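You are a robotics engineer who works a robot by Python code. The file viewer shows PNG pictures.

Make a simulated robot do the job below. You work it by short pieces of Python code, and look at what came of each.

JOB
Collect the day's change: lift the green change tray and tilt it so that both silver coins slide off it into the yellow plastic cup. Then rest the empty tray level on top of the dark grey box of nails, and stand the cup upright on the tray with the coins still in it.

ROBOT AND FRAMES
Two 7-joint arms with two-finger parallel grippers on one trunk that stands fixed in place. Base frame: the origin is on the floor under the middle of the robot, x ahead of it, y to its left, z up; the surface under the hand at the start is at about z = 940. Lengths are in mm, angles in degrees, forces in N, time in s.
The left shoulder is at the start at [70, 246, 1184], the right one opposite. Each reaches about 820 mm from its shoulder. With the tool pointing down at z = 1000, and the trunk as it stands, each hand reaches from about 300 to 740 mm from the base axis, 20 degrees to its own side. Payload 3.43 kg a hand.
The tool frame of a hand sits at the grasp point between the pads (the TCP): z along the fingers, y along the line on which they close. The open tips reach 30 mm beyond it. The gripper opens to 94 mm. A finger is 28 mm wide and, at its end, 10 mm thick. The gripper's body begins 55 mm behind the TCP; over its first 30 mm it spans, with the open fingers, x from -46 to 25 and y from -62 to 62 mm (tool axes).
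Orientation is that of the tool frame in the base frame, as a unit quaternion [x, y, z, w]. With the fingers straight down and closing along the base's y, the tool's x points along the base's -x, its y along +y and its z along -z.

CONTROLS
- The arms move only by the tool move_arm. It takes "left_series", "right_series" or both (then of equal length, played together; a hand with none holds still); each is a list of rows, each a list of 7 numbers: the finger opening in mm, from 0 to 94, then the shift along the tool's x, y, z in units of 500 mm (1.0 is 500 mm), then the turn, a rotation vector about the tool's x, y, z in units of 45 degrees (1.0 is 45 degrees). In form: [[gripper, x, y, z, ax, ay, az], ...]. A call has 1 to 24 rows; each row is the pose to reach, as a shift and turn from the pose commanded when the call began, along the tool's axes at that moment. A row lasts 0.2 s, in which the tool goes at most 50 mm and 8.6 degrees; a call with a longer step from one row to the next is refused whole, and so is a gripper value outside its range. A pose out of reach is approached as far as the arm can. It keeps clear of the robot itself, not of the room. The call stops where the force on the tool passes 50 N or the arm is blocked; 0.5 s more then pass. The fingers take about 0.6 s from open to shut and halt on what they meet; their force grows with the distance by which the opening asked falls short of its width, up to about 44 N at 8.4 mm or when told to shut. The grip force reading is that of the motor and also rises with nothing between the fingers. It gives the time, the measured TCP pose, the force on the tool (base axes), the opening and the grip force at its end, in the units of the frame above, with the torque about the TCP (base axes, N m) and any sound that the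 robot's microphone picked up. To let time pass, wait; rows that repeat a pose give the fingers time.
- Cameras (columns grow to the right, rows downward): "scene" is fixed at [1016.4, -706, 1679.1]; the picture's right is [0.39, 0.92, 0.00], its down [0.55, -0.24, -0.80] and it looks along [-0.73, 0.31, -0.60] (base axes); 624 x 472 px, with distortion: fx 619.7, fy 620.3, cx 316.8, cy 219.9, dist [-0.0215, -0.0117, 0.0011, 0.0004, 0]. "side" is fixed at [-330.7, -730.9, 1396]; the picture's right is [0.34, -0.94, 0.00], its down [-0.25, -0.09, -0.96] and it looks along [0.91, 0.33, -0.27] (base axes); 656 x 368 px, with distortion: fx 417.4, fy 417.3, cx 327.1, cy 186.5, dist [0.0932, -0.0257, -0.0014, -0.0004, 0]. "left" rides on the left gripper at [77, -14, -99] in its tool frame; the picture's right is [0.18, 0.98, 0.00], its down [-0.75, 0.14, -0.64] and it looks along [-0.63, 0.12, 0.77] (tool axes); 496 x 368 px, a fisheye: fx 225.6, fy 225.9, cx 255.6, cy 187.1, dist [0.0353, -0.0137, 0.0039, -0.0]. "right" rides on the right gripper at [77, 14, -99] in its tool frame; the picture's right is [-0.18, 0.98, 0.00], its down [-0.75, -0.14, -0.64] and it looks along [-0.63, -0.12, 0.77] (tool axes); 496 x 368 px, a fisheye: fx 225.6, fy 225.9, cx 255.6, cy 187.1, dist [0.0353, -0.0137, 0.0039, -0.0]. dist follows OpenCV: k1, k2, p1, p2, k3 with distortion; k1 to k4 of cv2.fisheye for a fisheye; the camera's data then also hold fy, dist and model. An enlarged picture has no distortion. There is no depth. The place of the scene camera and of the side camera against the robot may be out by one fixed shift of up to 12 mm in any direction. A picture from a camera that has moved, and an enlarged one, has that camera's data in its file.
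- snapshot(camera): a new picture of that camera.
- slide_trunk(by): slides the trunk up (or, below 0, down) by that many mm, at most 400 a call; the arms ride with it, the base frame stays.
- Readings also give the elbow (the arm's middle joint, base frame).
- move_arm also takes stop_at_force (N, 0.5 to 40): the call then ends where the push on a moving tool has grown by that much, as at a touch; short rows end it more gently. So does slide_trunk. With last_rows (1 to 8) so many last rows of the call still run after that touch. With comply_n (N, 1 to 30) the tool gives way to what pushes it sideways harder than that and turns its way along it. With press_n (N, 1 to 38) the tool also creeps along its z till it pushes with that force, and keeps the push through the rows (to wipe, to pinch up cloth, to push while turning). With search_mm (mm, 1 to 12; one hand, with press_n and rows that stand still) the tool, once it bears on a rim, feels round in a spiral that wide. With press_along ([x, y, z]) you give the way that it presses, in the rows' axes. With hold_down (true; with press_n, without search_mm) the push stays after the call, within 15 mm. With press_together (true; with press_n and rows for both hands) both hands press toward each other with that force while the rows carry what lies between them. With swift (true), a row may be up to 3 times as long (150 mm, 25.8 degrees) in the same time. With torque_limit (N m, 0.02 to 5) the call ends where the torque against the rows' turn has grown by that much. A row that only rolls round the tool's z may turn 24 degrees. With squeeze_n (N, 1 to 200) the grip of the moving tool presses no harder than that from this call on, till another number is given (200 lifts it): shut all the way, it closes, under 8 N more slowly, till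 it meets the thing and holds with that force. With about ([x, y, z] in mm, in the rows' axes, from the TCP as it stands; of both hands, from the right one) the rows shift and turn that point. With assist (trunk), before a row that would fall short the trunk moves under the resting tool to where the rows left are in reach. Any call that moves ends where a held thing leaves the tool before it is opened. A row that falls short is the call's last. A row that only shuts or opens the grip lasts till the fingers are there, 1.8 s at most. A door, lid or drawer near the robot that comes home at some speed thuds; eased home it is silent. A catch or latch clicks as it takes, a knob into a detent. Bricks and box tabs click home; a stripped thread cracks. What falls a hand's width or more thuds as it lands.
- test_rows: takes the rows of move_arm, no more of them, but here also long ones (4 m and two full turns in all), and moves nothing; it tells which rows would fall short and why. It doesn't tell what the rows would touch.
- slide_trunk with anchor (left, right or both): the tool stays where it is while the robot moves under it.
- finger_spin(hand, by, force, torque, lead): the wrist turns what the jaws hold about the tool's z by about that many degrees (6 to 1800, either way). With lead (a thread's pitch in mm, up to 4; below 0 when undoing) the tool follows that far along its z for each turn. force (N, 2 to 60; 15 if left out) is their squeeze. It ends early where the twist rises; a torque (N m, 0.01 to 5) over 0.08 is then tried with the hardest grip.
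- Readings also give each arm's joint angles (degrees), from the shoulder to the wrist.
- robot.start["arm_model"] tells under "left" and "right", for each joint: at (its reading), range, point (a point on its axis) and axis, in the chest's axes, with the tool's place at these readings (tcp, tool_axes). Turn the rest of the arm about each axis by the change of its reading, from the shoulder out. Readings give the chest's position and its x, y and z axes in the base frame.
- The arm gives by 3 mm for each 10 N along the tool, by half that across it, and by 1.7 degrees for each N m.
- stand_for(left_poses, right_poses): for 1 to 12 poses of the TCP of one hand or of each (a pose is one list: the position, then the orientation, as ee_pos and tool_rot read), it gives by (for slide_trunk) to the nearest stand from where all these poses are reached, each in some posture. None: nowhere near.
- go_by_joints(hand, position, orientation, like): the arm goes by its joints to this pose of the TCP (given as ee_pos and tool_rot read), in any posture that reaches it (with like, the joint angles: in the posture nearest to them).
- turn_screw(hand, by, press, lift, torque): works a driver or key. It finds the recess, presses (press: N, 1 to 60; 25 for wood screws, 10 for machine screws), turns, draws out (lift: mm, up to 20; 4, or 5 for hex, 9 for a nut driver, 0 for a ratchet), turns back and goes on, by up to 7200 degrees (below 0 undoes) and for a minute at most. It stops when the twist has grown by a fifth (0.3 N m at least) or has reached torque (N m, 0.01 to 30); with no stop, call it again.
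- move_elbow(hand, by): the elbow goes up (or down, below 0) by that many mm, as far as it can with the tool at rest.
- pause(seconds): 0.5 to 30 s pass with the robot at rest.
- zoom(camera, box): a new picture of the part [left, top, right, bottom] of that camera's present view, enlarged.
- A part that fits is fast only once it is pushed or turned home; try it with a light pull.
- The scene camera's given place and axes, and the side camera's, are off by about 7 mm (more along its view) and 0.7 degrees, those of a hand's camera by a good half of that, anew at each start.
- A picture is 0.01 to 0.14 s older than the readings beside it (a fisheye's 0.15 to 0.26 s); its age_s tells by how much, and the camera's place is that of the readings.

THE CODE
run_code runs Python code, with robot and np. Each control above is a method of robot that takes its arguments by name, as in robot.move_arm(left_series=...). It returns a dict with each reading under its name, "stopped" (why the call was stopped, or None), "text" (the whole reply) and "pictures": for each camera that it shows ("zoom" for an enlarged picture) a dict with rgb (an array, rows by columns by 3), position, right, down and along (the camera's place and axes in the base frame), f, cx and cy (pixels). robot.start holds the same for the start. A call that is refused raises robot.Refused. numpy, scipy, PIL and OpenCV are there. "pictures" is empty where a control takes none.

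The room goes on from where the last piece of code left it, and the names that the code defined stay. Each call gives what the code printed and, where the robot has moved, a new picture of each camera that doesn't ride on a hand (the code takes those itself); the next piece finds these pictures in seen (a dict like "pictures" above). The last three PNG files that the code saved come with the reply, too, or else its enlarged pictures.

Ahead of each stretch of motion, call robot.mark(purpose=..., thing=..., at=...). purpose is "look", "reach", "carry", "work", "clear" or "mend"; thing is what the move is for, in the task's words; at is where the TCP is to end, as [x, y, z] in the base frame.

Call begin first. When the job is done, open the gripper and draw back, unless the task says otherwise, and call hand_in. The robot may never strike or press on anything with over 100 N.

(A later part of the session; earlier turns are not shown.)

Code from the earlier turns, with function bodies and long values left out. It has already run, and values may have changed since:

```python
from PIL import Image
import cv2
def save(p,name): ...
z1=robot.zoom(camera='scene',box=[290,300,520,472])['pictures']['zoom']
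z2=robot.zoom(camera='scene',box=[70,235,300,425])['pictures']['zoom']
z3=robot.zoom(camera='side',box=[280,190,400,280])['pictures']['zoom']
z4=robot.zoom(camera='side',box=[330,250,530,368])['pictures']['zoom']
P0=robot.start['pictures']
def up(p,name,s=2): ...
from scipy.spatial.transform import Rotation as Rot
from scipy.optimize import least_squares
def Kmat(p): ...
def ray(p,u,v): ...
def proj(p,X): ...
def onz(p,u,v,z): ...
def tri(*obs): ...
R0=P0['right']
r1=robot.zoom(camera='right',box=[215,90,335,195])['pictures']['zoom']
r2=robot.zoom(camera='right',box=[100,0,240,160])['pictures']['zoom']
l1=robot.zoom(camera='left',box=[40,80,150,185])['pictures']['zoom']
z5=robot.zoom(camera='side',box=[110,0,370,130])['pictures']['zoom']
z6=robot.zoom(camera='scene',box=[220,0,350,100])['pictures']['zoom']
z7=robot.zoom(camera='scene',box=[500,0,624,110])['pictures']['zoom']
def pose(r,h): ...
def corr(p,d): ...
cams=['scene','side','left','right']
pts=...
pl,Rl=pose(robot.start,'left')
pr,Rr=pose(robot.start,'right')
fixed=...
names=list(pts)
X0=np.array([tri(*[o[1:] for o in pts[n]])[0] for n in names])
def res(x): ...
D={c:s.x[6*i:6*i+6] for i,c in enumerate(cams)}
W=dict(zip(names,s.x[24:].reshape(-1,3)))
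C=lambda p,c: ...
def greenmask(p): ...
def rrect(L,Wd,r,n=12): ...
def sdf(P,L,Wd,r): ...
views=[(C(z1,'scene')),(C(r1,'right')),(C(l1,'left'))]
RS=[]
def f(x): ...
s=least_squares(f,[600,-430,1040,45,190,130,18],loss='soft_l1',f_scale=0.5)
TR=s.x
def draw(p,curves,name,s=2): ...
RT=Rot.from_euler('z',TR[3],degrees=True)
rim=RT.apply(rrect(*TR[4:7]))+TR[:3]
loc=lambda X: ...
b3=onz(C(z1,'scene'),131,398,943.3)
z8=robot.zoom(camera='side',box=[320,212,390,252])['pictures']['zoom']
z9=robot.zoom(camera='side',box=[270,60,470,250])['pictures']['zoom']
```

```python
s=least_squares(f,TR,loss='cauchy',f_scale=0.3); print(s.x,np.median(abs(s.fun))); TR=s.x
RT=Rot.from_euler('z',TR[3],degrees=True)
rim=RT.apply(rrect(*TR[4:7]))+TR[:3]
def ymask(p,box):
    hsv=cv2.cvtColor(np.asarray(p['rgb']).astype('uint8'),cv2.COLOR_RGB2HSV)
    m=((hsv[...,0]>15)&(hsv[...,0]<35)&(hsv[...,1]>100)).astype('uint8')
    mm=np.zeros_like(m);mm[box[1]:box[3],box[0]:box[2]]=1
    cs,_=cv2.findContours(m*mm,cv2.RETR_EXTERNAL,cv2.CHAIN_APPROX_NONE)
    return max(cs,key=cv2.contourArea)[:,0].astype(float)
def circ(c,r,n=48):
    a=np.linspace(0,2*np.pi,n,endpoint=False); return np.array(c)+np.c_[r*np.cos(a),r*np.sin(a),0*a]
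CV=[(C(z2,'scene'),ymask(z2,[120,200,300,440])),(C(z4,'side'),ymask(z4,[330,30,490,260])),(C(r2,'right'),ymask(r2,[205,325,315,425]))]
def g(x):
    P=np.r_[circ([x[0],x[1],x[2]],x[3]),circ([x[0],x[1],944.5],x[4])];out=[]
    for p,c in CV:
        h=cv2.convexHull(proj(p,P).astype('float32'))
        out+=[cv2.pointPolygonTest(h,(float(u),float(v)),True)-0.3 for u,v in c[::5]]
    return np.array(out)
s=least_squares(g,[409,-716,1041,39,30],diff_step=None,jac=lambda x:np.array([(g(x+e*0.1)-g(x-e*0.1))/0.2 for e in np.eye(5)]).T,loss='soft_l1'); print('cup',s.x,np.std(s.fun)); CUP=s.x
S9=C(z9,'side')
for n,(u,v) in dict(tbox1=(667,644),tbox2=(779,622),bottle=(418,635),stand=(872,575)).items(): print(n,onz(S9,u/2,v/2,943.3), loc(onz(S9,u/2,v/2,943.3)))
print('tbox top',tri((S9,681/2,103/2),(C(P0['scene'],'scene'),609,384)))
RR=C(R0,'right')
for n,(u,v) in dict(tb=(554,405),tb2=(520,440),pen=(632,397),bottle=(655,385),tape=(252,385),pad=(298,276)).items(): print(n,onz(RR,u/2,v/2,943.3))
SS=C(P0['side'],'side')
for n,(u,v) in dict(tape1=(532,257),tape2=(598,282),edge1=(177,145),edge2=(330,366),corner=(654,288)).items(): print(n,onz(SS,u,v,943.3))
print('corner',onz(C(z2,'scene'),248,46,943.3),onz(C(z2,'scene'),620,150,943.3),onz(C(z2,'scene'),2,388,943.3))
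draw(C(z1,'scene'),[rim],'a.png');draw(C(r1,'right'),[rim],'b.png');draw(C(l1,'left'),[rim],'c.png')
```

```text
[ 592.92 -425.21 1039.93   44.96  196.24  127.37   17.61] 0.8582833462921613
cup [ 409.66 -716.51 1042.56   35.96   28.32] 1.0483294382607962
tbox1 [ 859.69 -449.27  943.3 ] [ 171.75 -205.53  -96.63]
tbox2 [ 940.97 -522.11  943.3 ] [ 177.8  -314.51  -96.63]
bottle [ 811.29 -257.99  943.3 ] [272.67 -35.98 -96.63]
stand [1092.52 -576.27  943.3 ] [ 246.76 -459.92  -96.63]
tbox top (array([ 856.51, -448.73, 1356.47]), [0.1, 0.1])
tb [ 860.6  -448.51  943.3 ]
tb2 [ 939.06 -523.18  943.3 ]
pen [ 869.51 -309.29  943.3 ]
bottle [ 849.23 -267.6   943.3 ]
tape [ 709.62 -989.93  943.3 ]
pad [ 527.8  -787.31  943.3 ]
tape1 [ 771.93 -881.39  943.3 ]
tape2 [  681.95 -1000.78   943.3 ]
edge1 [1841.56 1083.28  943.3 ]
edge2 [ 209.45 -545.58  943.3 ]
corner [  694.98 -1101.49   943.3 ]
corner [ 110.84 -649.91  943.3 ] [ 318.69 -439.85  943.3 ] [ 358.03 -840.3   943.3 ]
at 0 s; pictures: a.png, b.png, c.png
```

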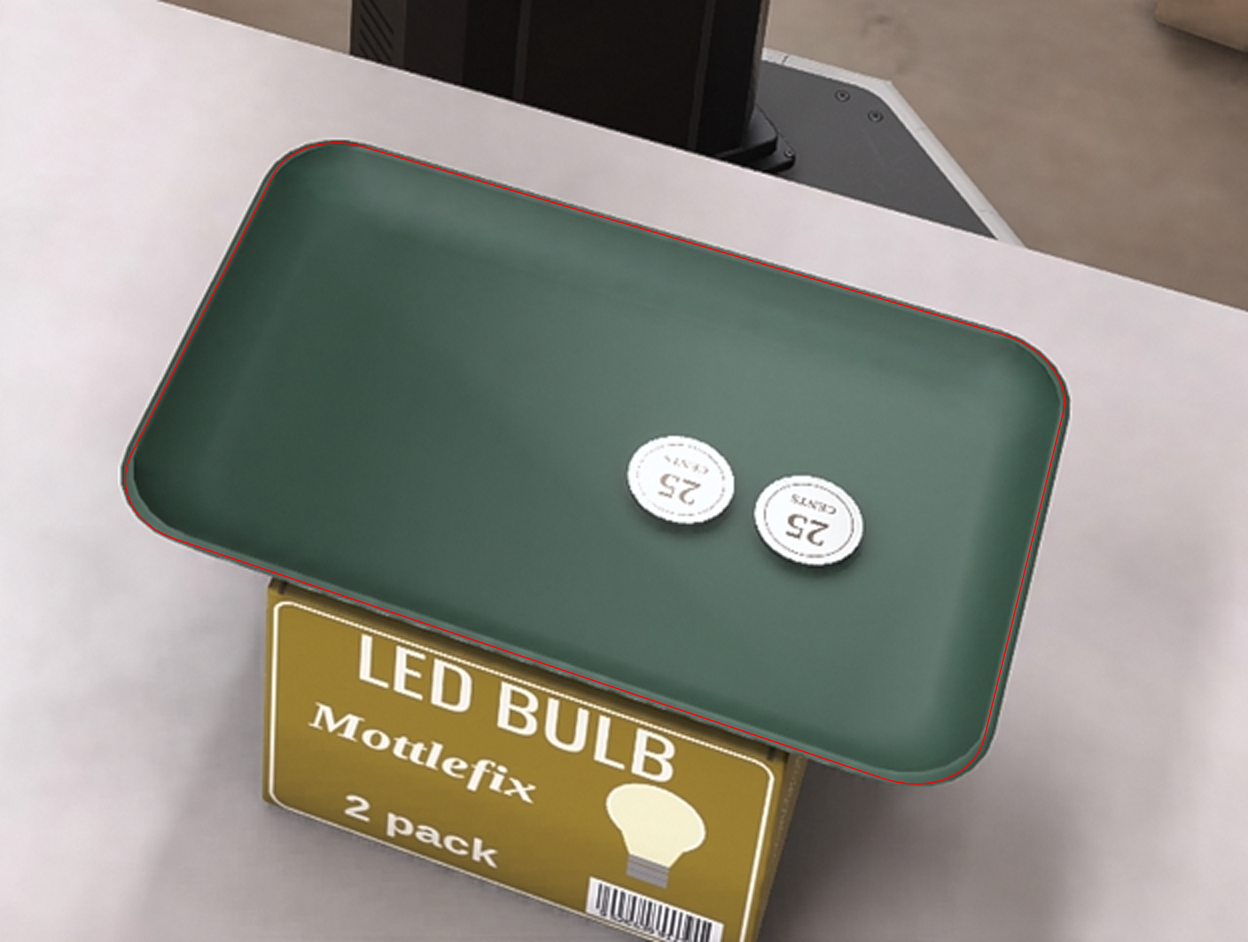

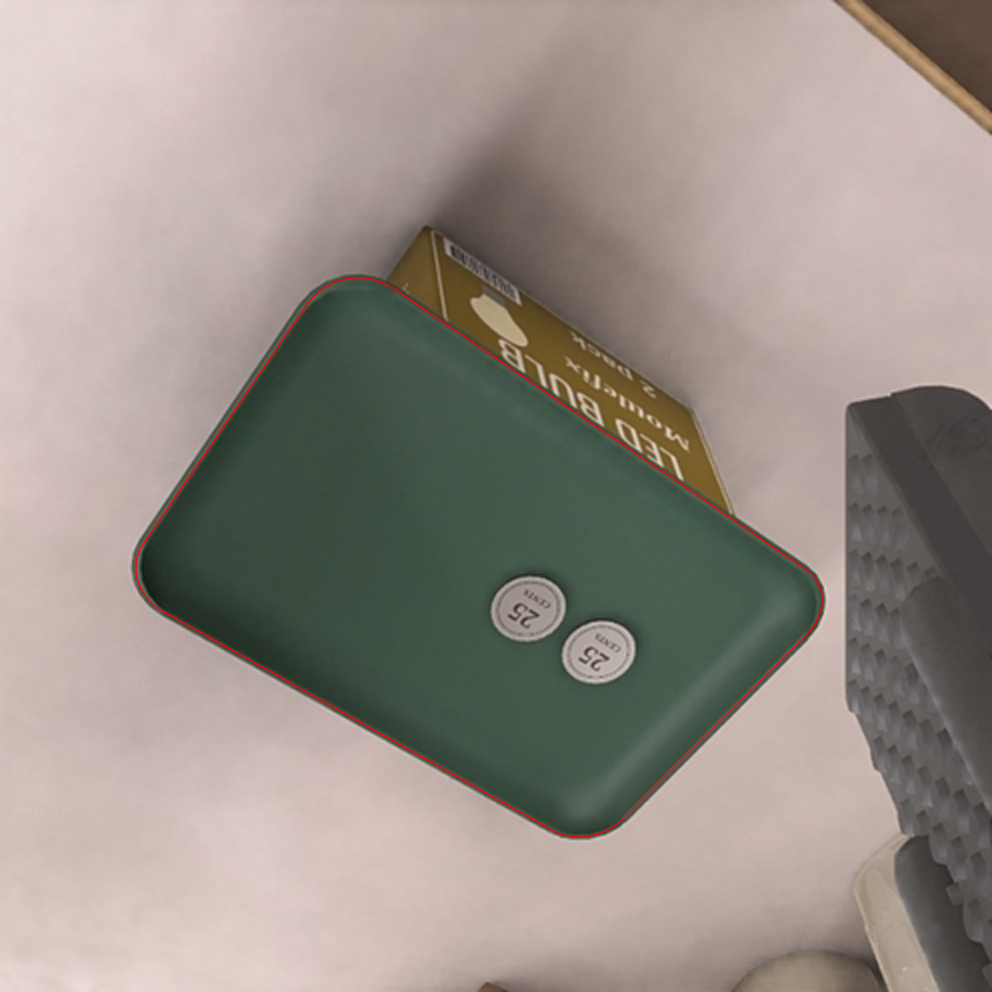

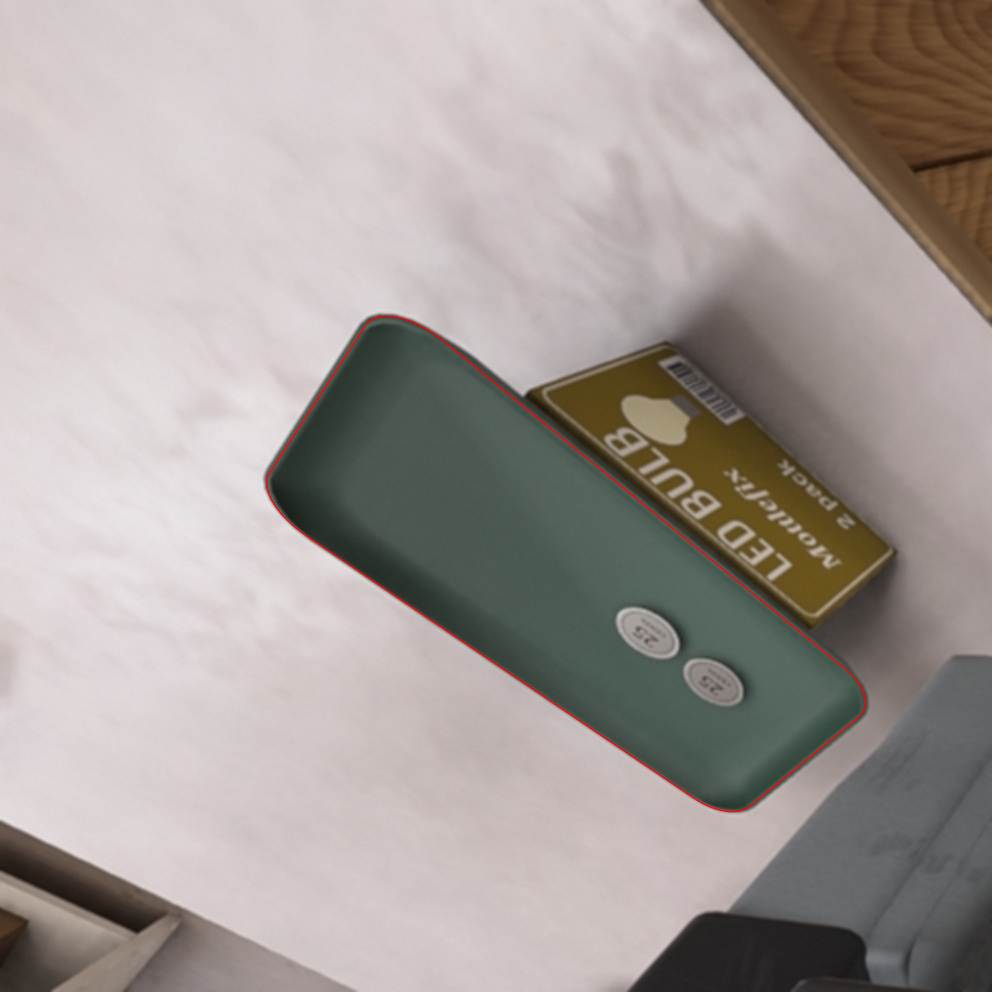

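```python
S8=C(z8,'side')
for uv in [(200,271),(300,251),(400,233),(460,221),(485,210),(150,275),(100,267)]:
    print(uv,loc(onz(S8,*uv,1026.8)))
for uv in [(200,243),(300,223),(400,204),(480,188)]:
    print('rim',uv,loc(onz(S8,*uv,1040)))
bot=RT.apply(rrect(170,102,8))+[TR[0],TR[1],1026.8]
draw(S8,[rim,bot],'a.png')
zz=robot.zoom(camera='right',box=[228,108,275,160])['pictures']['zoom']
im=np.asarray(zz['rgb']).astype(float); Image.fromarray(np.clip((im-20)*3,0,255).astype('uint8')).resize((992,992)).save('b.png')
zs=robot.zoom(camera='scene',box=[300,318,400,410])['pictures']['zoom']
im=np.asarray(zs['rgb']).astype(float); Image.fromarray(np.clip((im-20)*2.5,0,255).astype('uint8')).resize((1248,942)).save('c.png')

def Rtool(yaw,pitch):
    a,t=np.radians([yaw,pitch]); h=np.array([np.cos(a),np.sin(a),0]); Z=np.array([0,0,1.])
    return Rot.from_matrix(np.c_[np.cross(Z,h),h*np.sin(t)+Z*np.cos(t),h*np.cos(t)-Z*np.sin(t)])
cmd=[pr.copy(),Rr]
def rows(ps,base=None):
    p0,R0_=base or cmd
    return [[float(w),*map(float,R0_.inv().apply(np.array(p)-p0)/500),*map(float,np.degrees((R0_.inv()*R).as_rotvec())/45)] for p,R,w in ps]
def Rtray(yaw,tilt): return Rot.from_euler('ZY',[yaw,tilt],degrees=True)
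TH=22
Rg=Rtool(0,TH)   # tool in tray frame (origin: middle of the tray's underside)
tipB=np.array([-97+10.5/np.tan(np.radians(TH)),0,2.8])
pg=tipB-Rg.apply([0,3.8,30]); print(pg)
def tool_for(pt_local,pt_world,yaw,tilt):
    R=Rtray(yaw,tilt); return np.array(pt_world)+R.apply(pg-np.array(pt_local)),R*Rg
T0=np.array([TR[0],TR[1],1026.6]); NB=np.mean([W[k] for k in('n1','n2','n3','n4')],0); print(NB)
LIP=np.array([98,0,13.])
G=tool_for([0,0,0],T0,45,0)
for py in (10,0,-15):
    h=np.array([np.cos(np.radians(py)),np.sin(np.radians(py)),0]); lp=np.array([CUP[0],CUP[1],1055])-14*h
    ps=[(G[0]-G[1].apply([0,0,70]),G[1],40),(*G,40),(*tool_for([0,0,0],T0+[0,0,60],45,0),0),(*tool_for(LIP,lp+[0,0,35],py,0),0)]
    ps+=[(*tool_for(LIP,lp,py,t),0) for t in (20,40,60,75,40)]
    ps+=[(*tool_for([0,0,0],NB+[0,0,60],25.4,0),0),(*tool_for([0,0,0],NB,25.4,0),0)]
    ps+=[(ps[-1][0]-ps[-1][1].apply([0,0,60]),ps[-1][1],40),([300,-700,1160],Rtool(25,60),94),([CUP[0],CUP[1],1100],Rtool(25,90),94),([CUP[0],CUP[1],1025],Rtool(25,90),94),([NB[0],NB[1],1130],Rtool(25,90),94),([NB[0],NB[1],1095],Rtool(25,90),94)]
    print(py,robot.test_rows(right_series=rows(ps))['text'])
```

```text
(200, 271) [-87.1   31.77 -13.13]
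(300, 251) [-86.09   3.68 -13.13]
(400, 233) [-86.2  -24.5  -13.13]
(460, 221) [-85.58 -42.13 -13.13]
(485, 210) [-81.8  -51.63 -13.13]
(150, 275) [-84.25  43.92 -13.13]
(100, 267) [-74.61  52.83 -13.13]
rim (200, 243) [-99.9   38.28   0.07]
rim (300, 223) [-98.7   10.59   0.07]
rim (400, 204) [-98.05 -17.5    0.07]
rim (480, 188) [-97.05 -40.77   0.07]
[-100.25    0.     10.51]
[ 297.6  -601.59 1010.99]
10 right hand would fall short: row 1, 2, 3, 4, 5, 6, 7, 9, 10, 11, 12, 13, 14 (row 1: joint 1, 5 at its end (1 is at the shoulder); short by 257.0 mm and 54.0 degrees; another posture of the arm reaches the last pose; with assist the robot looks for a place from which the rows are in reach)
0 right hand would fall short: row 1, 2, 3, 4, 5, 6, 7, 9, 10, 11, 12, 13, 14 (row 1: joint 1, 5 at its end (1 is at the shoulder); short by 257.0 mm and 54.0 degrees; another posture of the arm reaches the last pose; with assist the robot looks for a place from which the rows are in reach)
-15 right hand would fall short: row 1, 2, 3, 4, 5, 6, 7, 8, 9, 10, 11, 12, 13, 14 (row 1: joint 1, 5 at its end (1 is at the shoulder); short by 257.0 mm and 54.0 degrees; another posture of the arm reaches the last pose; with assist the robot looks for a place from which the rows are in reach)
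at 0 s; pictures: scene, side, a.png, b.png, c.png
```

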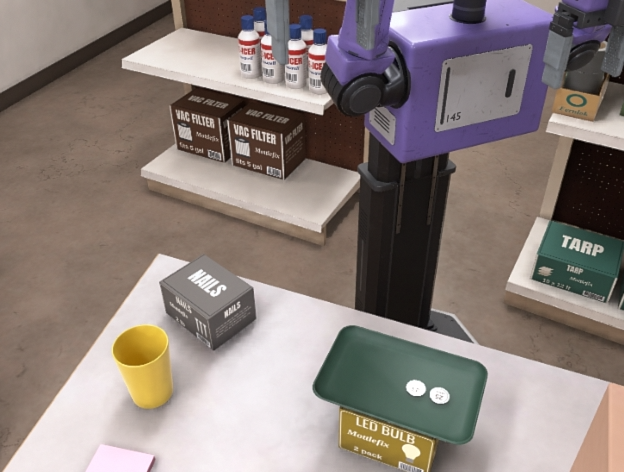

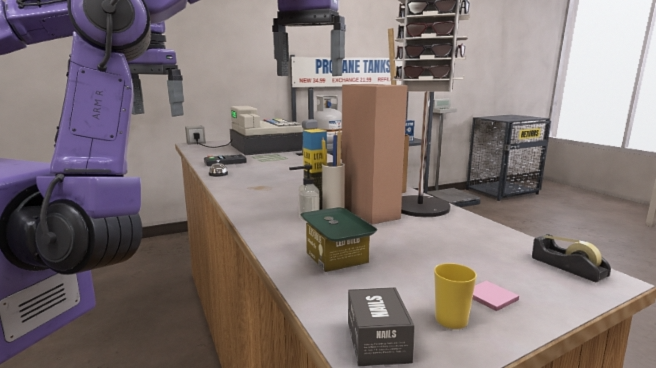

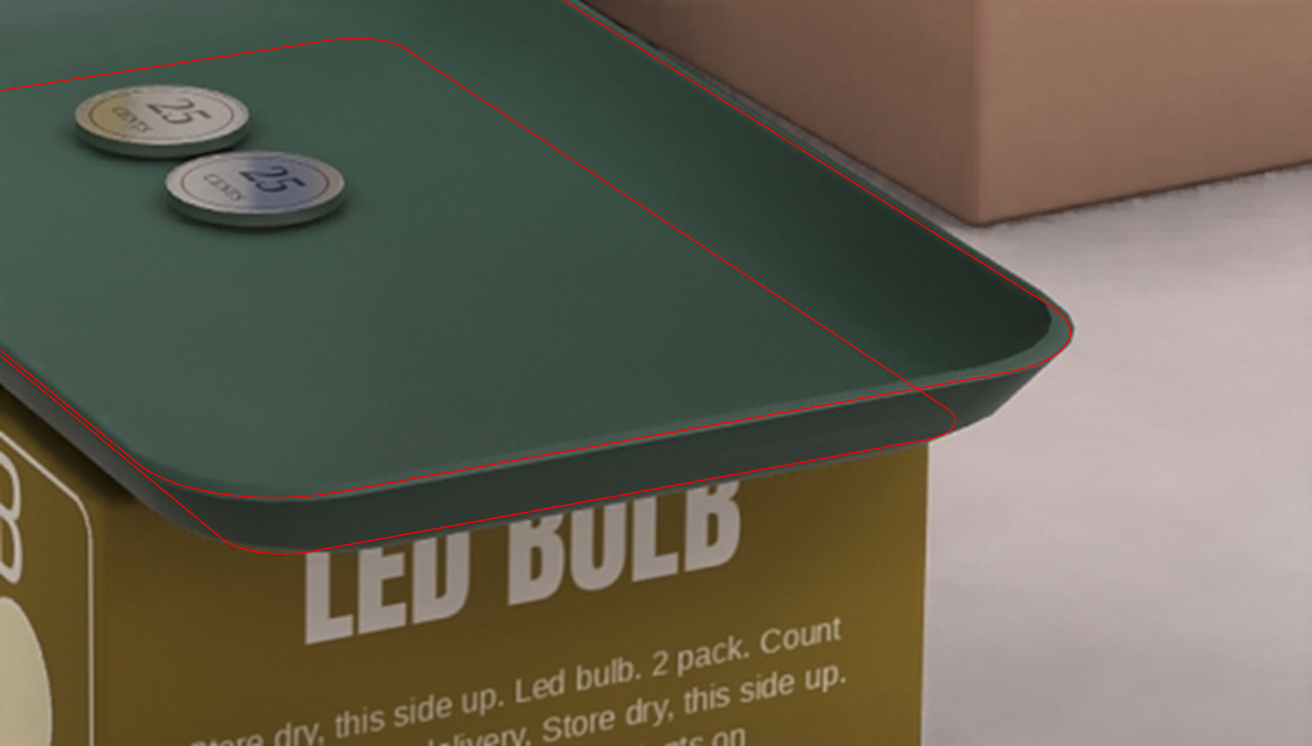

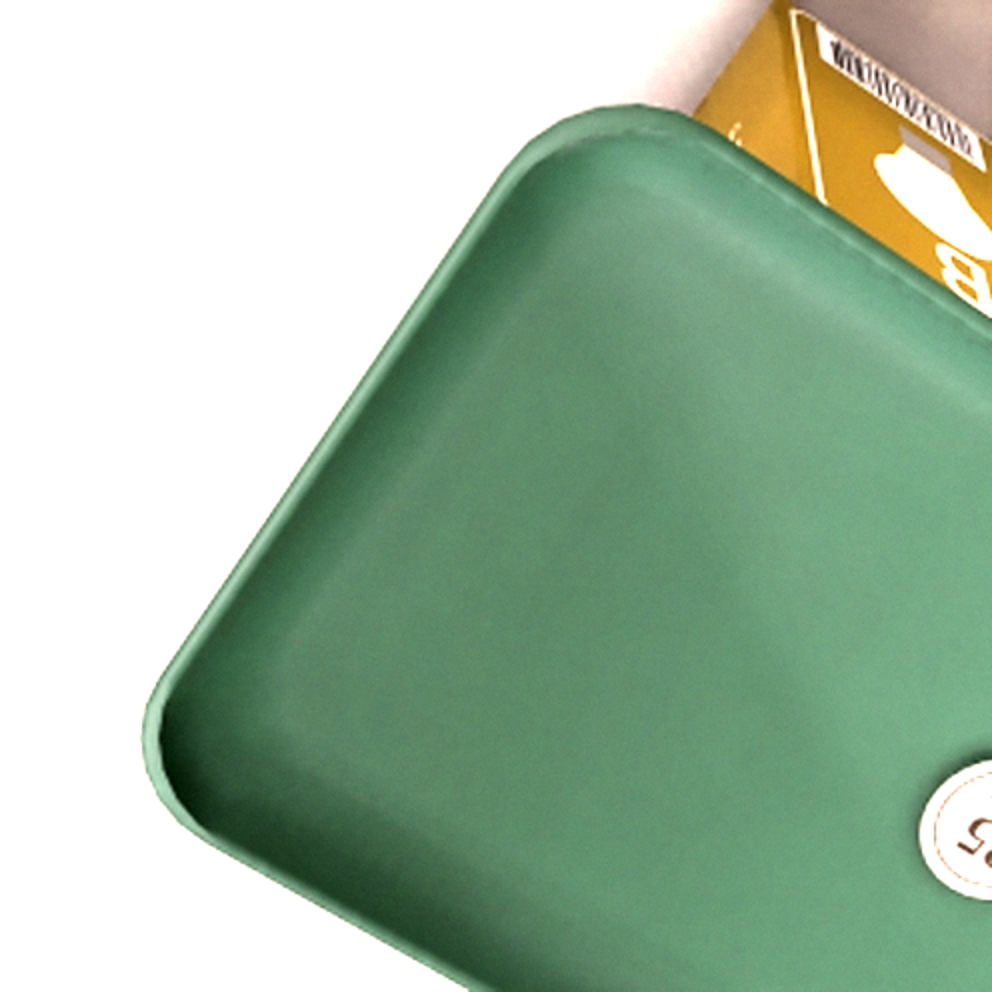

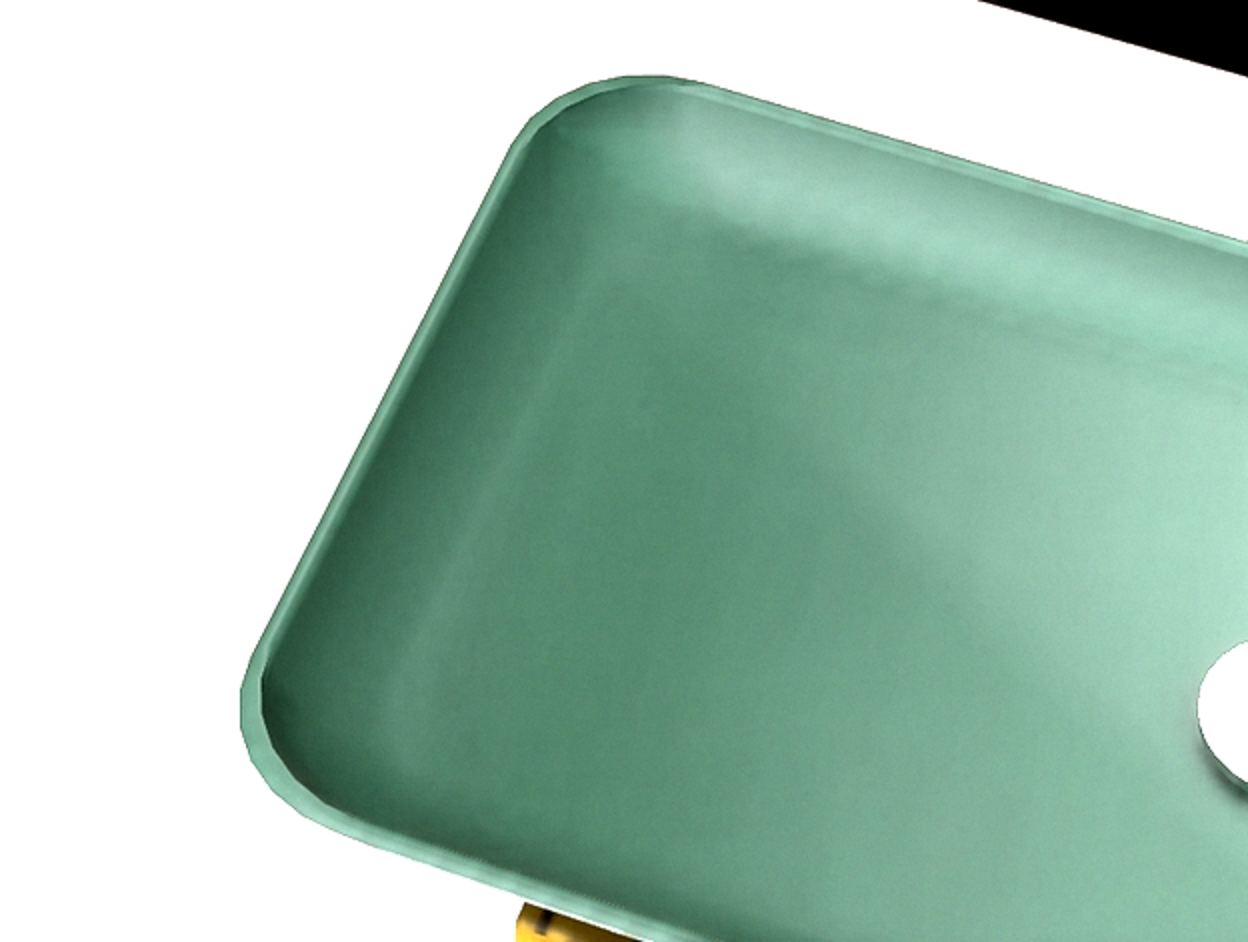

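```python
AM=robot.start['arm_model']['right']; q0=np.array(AM['at']); RNG=np.array(AM['range']); PT=np.array(AM['point']); AX=np.array(AM['axis']); AX/=np.linalg.norm(AX,axis=1)[:,None]
CH=np.array(robot.start['chest position'])
def rod(a,t):
    K=np.array([[0,-a[2],a[1]],[a[2],0,-a[0]],[-a[1],a[0],0]]); return np.eye(3)+np.sin(t)*K+(1-np.cos(t))*K@K
TA=Rot.from_matrix(np.array(AM['tool_axes']).T).as_matrix()
def fk(q,dz=0):
    R=np.eye(3);t=CH+[0,0,dz];P=[];A=[]
    for i in range(7):
        P.append(R@PT[i]+t);A.append(R@AX[i])
        Ri=rod(AX[i],np.radians(q[i]-q0[i])); t=t+R@(PT[i]-Ri@PT[i]); R=R@Ri
    return R@np.array(AM['tcp'])+t,R@TA,np.array(P),np.array(A)
def ik(p,R,q,dz=0,it=60,clip=True):
    q=np.array(q,float);Rm=R.as_matrix()
    for _ in range(it):
        x,Rx,P,A=fk(q,dz)
        e=np.r_[(p-x)/300,cv2.Rodrigues(Rm@Rx.T)[0].ravel()]
        if np.linalg.norm(e)<1e-3: return q,True
        J=np.r_[np.cross(A,x-P).T/300,A.T]
        dq=J.T@np.linalg.solve(J@J.T+1e-3*np.eye(6),e); m=abs(dq).max()
        if m>0.4: dq*=0.4/m
        q=q+np.degrees(dq)
        if clip: q=np.clip(q,RNG[:,0],RNG[:,1])
    return q,False
marg=lambda q: min((q-RNG[:,0]).min(),(RNG[:,1]-q).min())
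rng=np.random.default_rng(0)
def sols(p,R,n=80,dz=0):
    S=[]
    for _ in range(n):
        q,ok=ik(np.array(p,float),R,rng.uniform(RNG[:,0],RNG[:,1]),dz)
        if ok and all(abs(q-s).max()>15 for s in S): S.append(q)
    return sorted(S,key=lambda q:(np.sign(q[5]),q[2]))
FL=Rot.from_euler('z',180,degrees=True)
lp=np.array([CUP[0]-14,CUP[1],1055])
key={'grasp':G,'pour0':tool_for(LIP,lp+[0,0,25],0,0),'pour70':tool_for(LIP,lp,0,70),'place':tool_for([0,0,0],NB,25.4,0),'cup':([CUP[0],CUP[1],1025],Rtool(25,90))}
for k,(p,R) in key.items():
    print(k,p)
    for q in sols(p,R): print('  ',np.round(q),'m',round(marg(q)),'elbow',np.round(fk(q)[2][3]))
print('start')
for q in sols(pr,Rr): print('  ',np.round(q),'m',round(marg(q)),'elbow',np.round(fk(q)[2][3]))
```

```text
grasp [ 522.04 -496.1  1037.11]
   [ -39.   82. -147.   85.  -10.  -64.   25.] m 0 elbow [  75. -536. 1150.]
   [  13.   39. -147.   85.  -54. -109.   65.] m 0 elbow [ 144. -441.  980.]
   [  40.   14. -124.   85.  -57. -164.   93.] m 0 elbow [ 260. -340.  984.]
   [ 100.    7.  -69.   85. -164. -158.   29.] m 0 elbow [ 352. -308. 1223.]
   [ 111.   12.  -59.   85.  164. -137.    7.] m 0 elbow [ 336. -332. 1268.]
   [ 119.   18.  -51.   85.  144. -123.   -5.] m 20 elbow [ 314. -357. 1299.]
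   [138.  36. -35.  85. 101. -93. -19.] m 32 elbow [ 239. -430. 1335.]
   [149.  49. -27.  85.  76. -77. -18.] m 21 elbow [ 184. -476. 1323.]
   [157.  59. -23.  85.  57. -68. -14.] m 13 elbow [ 148. -502. 1300.]
   [166.  69. -21.  85.  39. -63.  -6.] m 4 elbow [ 120. -521. 1269.]
   [165. 108.  21.  85. -26. -72.  37.] m 5 elbow [  76. -525. 1099.]
   [ 95.  94.  73.  85.  -1. -62.  18.] m 53 elbow [  79. -538. 1176.]
   [ 72.  94.  95.  85.   1. -61.  17.] m 52 elbow [  80. -538. 1183.]
   [ 33.  95. 130.  85.   7. -61.  13.] m 17 elbow [  84. -537. 1197.]
   [-44. 147. 143.  85. 107. -96. -18.] m 0 elbow [ 250. -420. 1334.]
   [ 13.  98. 147.  85.  13. -60.   9.] m 0 elbow [  89. -536. 1212.]
   [ -39.   82. -147.   85.  135.   64.  170.] m 0 elbow [  75. -536. 1150.]
   [  22.   29. -140.   85.   33.  125.  164.] m 7 elbow [ 183. -405.  966.]
   [ -66.   85. -124.   85.  142.   62.  167.] m 0 elbow [  78. -538. 1169.]
   [  98.    6.  -71.   85. -123.  164.   68.] m 0 elbow [ 354. -304. 1212.]
   [ 120.   18.  -50.   85. -122.  121.   91.] m 41 elbow [ 311. -360. 1302.]
   [ 140.   39.  -33.   85. -136.   89.  108.] m 28 elbow [ 227. -440. 1335.]
   [100.  94.  69.  85. 145.  62. 166.] m 6 elbow [  79. -538. 1174.]
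   [ 65.  94. 101.  85. 149.  61. 163.] m 9 elbow [  81. -538. 1185.]
   [ -44.  147.  143.   85. -132.   97.  104.] m 0 elbow [ 250. -420. 1333.]
   [ 13.  98. 147.  85. 160.  60. 157.] m 0 elbow [  89. -536. 1212.]
pour0 [ 197.41 -716.51 1077.51]
   [ 170.   45.  -97.   93.  115. -106.  -15.] m 0 elbow [  99. -472. 1366.]
   [ 142.   46.  -93.   93.  149. -132.    0.] m 15 elbow [ 178. -477. 1325.]
   [-66.  32. -92.  93. -30. -76.  47.] m 0 elbow [-138. -427. 1090.]
   [ 132.   47.  -91.   93.  164. -143.   10.] m 0 elbow [ 201. -478. 1302.]
   [ -32.   33.  -86.   93.  -48. -106.   70.] m 34 elbow [ -52. -429.  992.]
   [ -13.   34.  -84.   93.  -52. -127.   81.] m 37 elbow [  16. -434.  967.]
   [  11.   37.  -81.   93.  -43. -164.  105.] m 0 elbow [ 107. -444.  972.]
   [ 47. 142.  81.  93.  51. -66. -10.] m 5 elbow [ -85. -450. 1323.]
   [ 15. 138.  81.  93.  89. -86. -18.] m 9 elbow [  16. -464. 1370.]
   [  -4.  136.   83.   93.  109. -101.  -16.] m 11 elbow [  80. -470. 1370.]
   [ -21.  134.   85.   93.  128. -116.  -10.] m 13 elbow [ 133. -475. 1353.]
   [ 95. 147.  85.  93. -13. -65.  32.] m 0 elbow [-154. -430. 1160.]
   [ -38.  133.   87.   93.  150. -133.    1.] m 14 elbow [ 180. -477. 1324.]
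   [ 161.  146.   95.   93.  -51. -120.   78.] m 1 elbow [  -6. -432.  972.]
   [ 166.   45.  -96.   93. -131.  110.   96.] m 4 elbow [ 111. -473. 1362.]
   [ 119.   47.  -89.   93. -137.  164.   63.] m 0 elbow [ 226. -478. 1267.]
   [ -1.  35. -82.  93.  17. 143. 158.] m 14 elbow [  63. -439.  965.]
   [ 11.  37. -81.  93. -12. 164. 136.] m 0 elbow [ 107. -444.  972.]
   [  30.  139.   81.   93. -151.   75.  122.] m 8 elbow [ -36. -457. 1354.]
   [ 81. 146.  83.  93. 151.  61. 166.] m 1 elbow [-150. -435. 1214.]
   [ -23.  134.   85.   93. -129.  117.   92.] m 13 elbow [ 137. -475. 1351.]
   [ -51.  133.   89.   93. -130.  148.   74.] m 14 elbow [ 208. -478. 1294.]
   [ -61.  133.   91.   93. -137.  164.   63.] m 0 elbow [ 226. -478. 1267.]
pour70 [ 325.52 -716.51 1240.44]
   [ 109.   32. -124.   50.  164. -164.   76.] m 0 elbow [ 284. -423. 1275.]
   [ 117.   29. -112.   50.  131. -144.   61.] m 20 elbow [ 279. -410. 1304.]
   [ 134.   26.  -89.   50.   87. -124.   54.] m 36 elbow [ 249. -400. 1356.]
   [ 146.   27.  -73.   50.   62. -116.   57.] m 24 elbow [ 215. -406. 1380.]
   [ 160.   34.  -53.   50.   33. -113.   67.] m 10 elbow [ 166. -427. 1391.]
   [ -14.  142.  137.   50.   21. -115.   74.] m 5 elbow [ 144. -442. 1387.]
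   [ 109.   32. -124.   50. -164.  164.  109.] m 0 elbow [ 283. -423. 1275.]
   [146.  28. -72.  50. 164. 116. 160.] m 0 elbow [ 213. -406. 1381.]
   [-21. 147. 126.  50. 141. 113. 172.] m 0 elbow [ 169. -426. 1391.]
place [ 207.04 -644.59 1021.51]
   [ -65.   34. -102.   91.  -13.  -97.   36.] m 1 elbow [-129. -435. 1086.]
   [ -38.   31.  -96.   91.  -25. -120.   60.] m 28 elbow [ -72. -421.  999.]
   [ -26.   30.  -93.   91.  -26. -135.   72.] m 29 elbow [ -31. -417.  970.]
   [ 167.   52.  -90.   91.  105. -118.  -22.] m 3 elbow [ 106. -494. 1334.]
   [ -10.   30.  -89.   91.  -15. -164.   98.] m 0 elbow [  29. -417.  951.]
   [ 152.   52.  -86.   91.  121. -130.  -18.] m 18 elbow [ 145. -493. 1320.]
   [ 131.   50.  -81.   91.  152. -154.   -2.] m 10 elbow [ 196. -489. 1286.]
   [ 76. 138.  75.  91.  19. -83.   5.] m 9 elbow [-122. -462. 1223.]
   [ 93. 142.  76.  91.   3. -86.  19.] m 5 elbow [-138. -449. 1164.]
   [ 56. 134.  76.  91.  39. -84.  -8.] m 13 elbow [ -85. -474. 1279.]
   [108. 144.  77.  91.  -9. -93.  31.] m 3 elbow [-135. -439. 1108.]
   [ 32. 131.  79.  91.  62. -92. -19.] m 16 elbow [ -24. -485. 1322.]
   [  15.  129.   83.   91.   78. -100.  -22.] m 18 elbow [  25. -490. 1337.]
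   [  -5.  128.   88.   91.   97. -112.  -23.] m 19 elbow [  82. -493. 1338.]
   [ -22.  128.   92.   91.  114. -125.  -20.] m 19 elbow [ 130. -493. 1326.]
   [ -52.  130.   99.   91.  157. -159.    2.] m 5 elbow [ 202. -488. 1280.]
   [-10.  30. -89.  91.  16. 164. 129.] m 0 elbow [  29. -417.  951.]
   [ 126.   50.  -80.   91. -164.  163.   40.] m 0 elbow [ 206. -487. 1276.]
   [ -10.  128.   89.   91. -156.  116.   80.] m 8 elbow [  96. -494. 1336.]
cup [np.float64(409.6582034286334), np.float64(-716.5092372587882), 1025]
   [ -39.  100. -147.   56.  -46. -108.   71.] m 0 elbow [ 131. -530. 1218.]
   [  64.   34. -128.   56. -155. -151.   58.] m 9 elbow [ 283. -428. 1100.]
   [ 100.   24.  -84.   56.  110. -106.   19.] m 47 elbow [ 319. -393. 1225.]
   [110.  26. -73.  56.  89. -96.  18.] m 49 elbow [ 306. -400. 1259.]
   [124.  32. -56.  56.  58. -85.  22.] m 46 elbow [ 273. -422. 1299.]
   [143.  48. -30.  56.  10. -80.  39.] m 27 elbow [ 202. -472. 1314.]
   [150.  59. -15.  56. -13. -86.  52.] m 20 elbow [ 166. -499. 1293.]
   [ 148.   77.   20.   56.  -42. -104.   68.] m 22 elbow [ 133. -527. 1231.]
   [  96.   84.   89.   56.  -54. -116.   75.] m 48 elbow [ 130. -532. 1189.]
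   [-50. 144. 133.  56.  42. -81.  26.] m 3 elbow [ 251. -437. 1311.]
   [  50.   80.  147.   56.  -61. -125.   80.] m 0 elbow [ 136. -530. 1161.]
   [-39. 134. 147.  56.  15. -80.  37.] m 0 elbow [ 211. -465. 1315.]
   [  57.   39. -138.   56.  -92.  162.  110.] m 2 elbow [ 259. -446. 1085.]
   [  77.   27. -112.   56. -113.  133.  119.] m 31 elbow [ 311. -405. 1139.]
   [ 102.   25.  -82.   56. -139.  104.  134.] m 25 elbow [ 317. -394. 1231.]
   [ 118.   29.  -62.   56. -162.   88.  147.] m 2 elbow [ 287. -412. 1286.]
   [135.  40. -41.  56. 164.  80. 165.] m 0 elbow [ 233. -449. 1315.]
   [-44. 139. 140.  56. 164.  80. 165.] m 0 elbow [ 232. -450. 1316.]
start
   [ 150.  -13.  -79.   62.  111. -164.   17.] m 0 elbow [ 220. -211. 1431.]
   [ 158.  -11.  -65.   62.   91. -152.   13.] m 12 elbow [ 192. -221. 1446.]
   [ 170.   -1.  -40.   62.   64. -143.   19.] m 0 elbow [ 143. -261. 1465.]
at 0 s; pictures: none, as the robot has not moved
```

```python
TH=20; Rg=Rtool(0,TH)
tipB=np.array([-96.5+10.5/np.tan(np.radians(TH)),0,2.8]); pg=tipB-Rg.apply([0,4.2,30]); print(pg)
G=tool_for([0,0,0],T0,45,0)
def best(p,R,q,dz=0):
    q,ok=ik(np.array(p,float),R,q,dz)
    if not ok: return q,-1
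    for _ in range(40):
        x,Rx,P,A=fk(q,dz);J=np.r_[np.cross(A,x-P).T/300,A.T];n=np.linalg.svd(J)[2][-1]
        c=[ik(np.array(p,float),R,q+s*n*3,dz) for s in(-1,1)]; c=[a for a,o in c if o]
        if not c: break
        b=max(c,key=marg)
        if marg(b)<=marg(q)+1e-3: break
        q=b
    return q,marg(q)
qs=np.array([140,40,-60,85,110,-110,-10.])
print('grasp',best(*G,qs))
for yw in (-20,-10,0,10,20):
    h=Rtray(yw,0).apply([1,0,0]); lp=np.array([CUP[0],CUP[1],1055])-14*h
    print('pour',yw,[round(best(*tool_for(LIP,lp+[0,0,25*(t==0)],yw,t),qs)[1]) for t in (0,20,40,60,70,80,90)])
for yw in (0,10,25,35): print('place',yw,best(*tool_for([0,0,0],NB,yw,0),qs))
PRE=G[0]+Rtray(45,0).apply([-75,0,60])
qp,m=best(PRE,G[1],qs);print(PRE,qp,m)
for s in np.linspace(0,1,11):
    q=q0+(qp-q0)*s;x,Rx,P,A=fk(q);d=(PRE-pr)/np.linalg.norm(PRE-pr)
    print(round(s,1),x,Rx[:,2],'dev',round(np.linalg.norm(np.cross(x-pr,d))),'wrist',P[5])
```

```text
[-97.28   0.     9.11]
grasp (array([ 128.71,   27.32,  -41.43,   84.29,  122.17, -107.49,  -14.58]), np.float64(41.28525384751424))
pour -20 [18, 22, 33, 37, 40, 27, -1]
pour -10 [21, 32, 40, 41, 40, 27, -1]
pour 0 [21, 31, 40, 41, 39, 25, -1]
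pour 10 [20, 30, 37, 39, 37, 21, -1]
pour 20 [18, 28, 32, 36, 34, 14, -1]
place 0 (array([ 146.36,   41.74,  -87.58,  118.73,  139.93, -125.56,  -25.97]), np.float64(23.638584440633053))
place 10 (array([ 144.49,   45.81,  -86.6 ,  107.95,  137.36, -131.85,  -20.49]), np.float64(25.508175082185574))
place 25 (array([ 144.78,   52.22,  -83.97,   90.72,  131.46, -138.56,  -13.16]), np.float64(25.22200581950301))
place 35 (array([ 147.16,   57.14,  -81.07,   78.34,  125.42, -141.83,   -7.91]), np.float64(22.17265239671795))
[ 471.11 -547.03 1095.71] [ 134.61   28.21  -54.26   83.03  127.61 -123.35   -2.61] 35.39463590349817
0.0 [ 387.5 -441.5 1419.9] [ 0. -0. -1.] dev 1 wrist [ 387.1 -441.3 1609.9]
0.1 [ 384.41 -538.58 1391.77] [-0.11 -0.33 -0.94] dev 86 wrist [ 405.61 -476.14 1569.96]
0.2 [ 396.33 -625.82 1379.14] [-0.12 -0.62 -0.78] dev 164 wrist [ 419.44 -508.83 1527.06]
0.3 [ 425.73 -694.63 1372.65] [-0.01 -0.82 -0.57] dev 227 wrist [ 428.29 -539.18 1481.87]
0.4 [ 469.16 -738.51 1362.3 ] [ 0.2  -0.9  -0.38] dev 269 wrist [ 431.94 -566.99 1435.07]
0.5 [ 517.84 -754.05 1340.42] [ 0.46 -0.85 -0.25] dev 286 wrist [ 430.27 -592.11 1387.39]
0.6 [ 559.74 -741.63 1303.76] [ 0.72 -0.67 -0.19] dev 277 wrist [ 423.27 -614.38 1339.56]
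0.7 [ 582.67 -705.67 1254.18] [ 0.9  -0.38 -0.2 ] dev 240 wrist [ 411.  -633.7 1292.3]
0.8 [ 577.31 -654.14 1197.76] [ 0.97 -0.02 -0.26] dev 178 wrist [ 393.66 -649.97 1246.31]
0.9 [ 539.51 -597.51 1142.52] [ 0.88  0.35 -0.31] dev 96 wrist [ 371.5  -663.12 1202.27]
1.0 [ 471.16 -546.96 1095.69] [ 0.66  0.66 -0.34] dev 0 wrist [ 344.89 -673.11 1160.81]
at 0 s; pictures: none, as the robot has not moved
```

```python
PRE=G[0]+Rtray(45,0).apply([-85,0,115])
qp,m=best(PRE,G[1],qs);print(PRE,qp,m)
robot.mark(purpose='reach',thing='green change tray',at=[float(v) for v in G[0]])
try:
    r=robot.go_by_joints(hand='right',position=[float(v) for v in PRE],orientation=[float(v) for v in G[1].as_quat()],like=[float(v) for v in qp])
    print(r['text']); cmd=[PRE.copy(),G[1]]
    hp=robot.snapshot(camera='right')['pictures']['right']; up(hp,'r.png')
except robot.Refused as e: print('refused',e)
```

```text
[ 464.03 -554.1  1150.71] [ 139.15   25.14  -59.47   82.17  131.3  -129.66    6.75] 30.854811448160007
t: 5.8
left_ee_pos: [418.4, -68.5, 1333.8]
left_tool_rot: [0.0, 1.0, 0.0, 0.0]
left_wrist_force: [-1.1, -0.2, -0.6]
left_ft_torque: [0.01, 0.0, 0.02]
left_width: 94.2
left_finger_force: 0.0
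left_joint angles: [152.0, -7.6, 59.4, 55.9, 24.8, -127.6, 98.5]
left_elbow: [216.4, 183.5, 1428.7]
right_ee_pos: [464.5, -552.8, 1151.1]
right_tool_rot: [0.314, 0.756, 0.53, 0.22]
right_wrist_force: [0.1, 0.3, -0.2]
right_ft_torque: [-0.05, -0.01, -0.02]
right_width: 93.9
right_finger_force: 0.1
right_joint angles: [142.9, 27.4, -57.0, 81.9, 123.3, -124.0, 3.8]
right_elbow: [230.7, -402.6, 1367.9]
trunk travel left (down, up): [-764.0, 76.0]
chest position: [0.4, -0.9, 1183.7]
chest axes: [[1.0, 0.0, 0.0], [0.0, 1.0, 0.0002], [0.0, -0.0002, 1.0]]
at 6 s; pictures: scene, side, r.png
```

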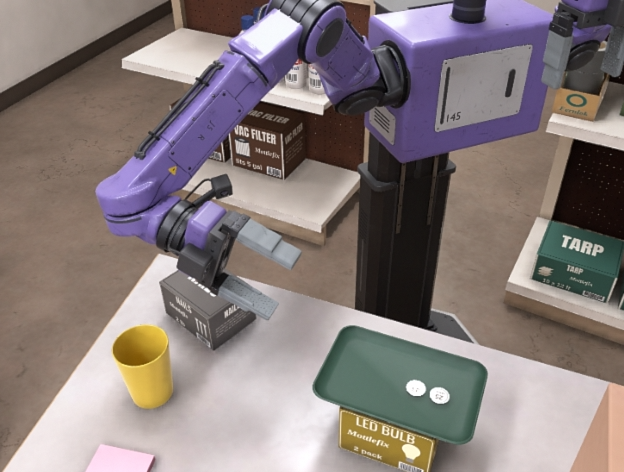

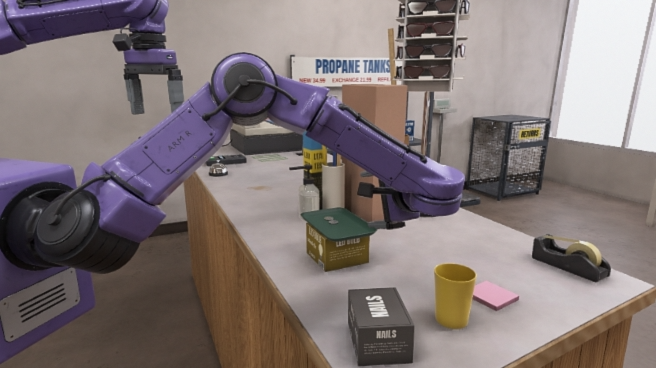

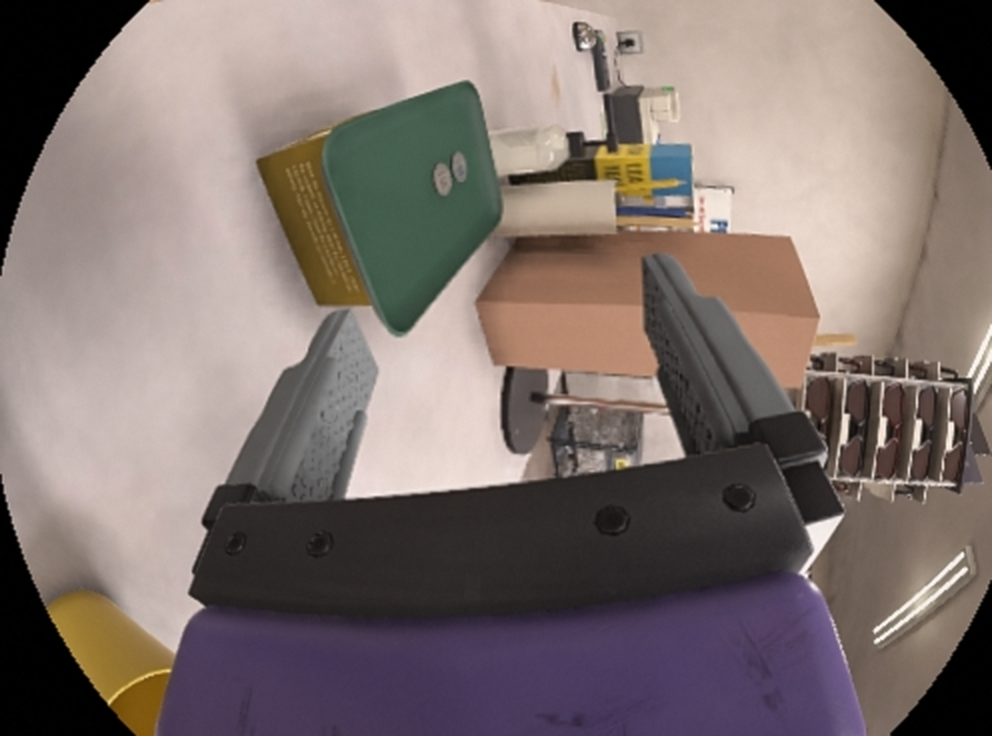

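```python
r_pre=r
r3=robot.zoom(camera='right',box=[115,25,275,185])['pictures']['zoom']; up(r3,'a.png')
s3=robot.zoom(camera='scene',box=[200,225,330,325])['pictures']['zoom']; up(s3,'b.png')
r4=robot.zoom(camera='right',box=[140,90,420,230])['pictures']['zoom']; up(r4,'c.png')
p1,R1=pose(r,'right')
for sgn in(-1,1):
    T=[p1+R1.apply([x,sgn*y,30]) for x in(-14,14) for y in (47,57)]
    print(proj(C(s3,'scene'),T)*2,proj(r4,T)*2)
```

```text
[[685.86 877.95]
 [667.05 919.53]
 [774.88 738.81]
 [755.8  780.52]] [[212.43 574.82]
 [175.3  580.49]
 [168.87 478.62]
 [127.66 485.75]]
[[880.14 448.57]
 [902.86 398.36]
 [971.47 309.3 ]
 [994.41 259.2 ]] [[590.34 517.12]
 [633.9  510.47]
 [592.53 405.23]
 [641.86 396.69]]
at 6 s; pictures: a.png, b.png, c.png
```

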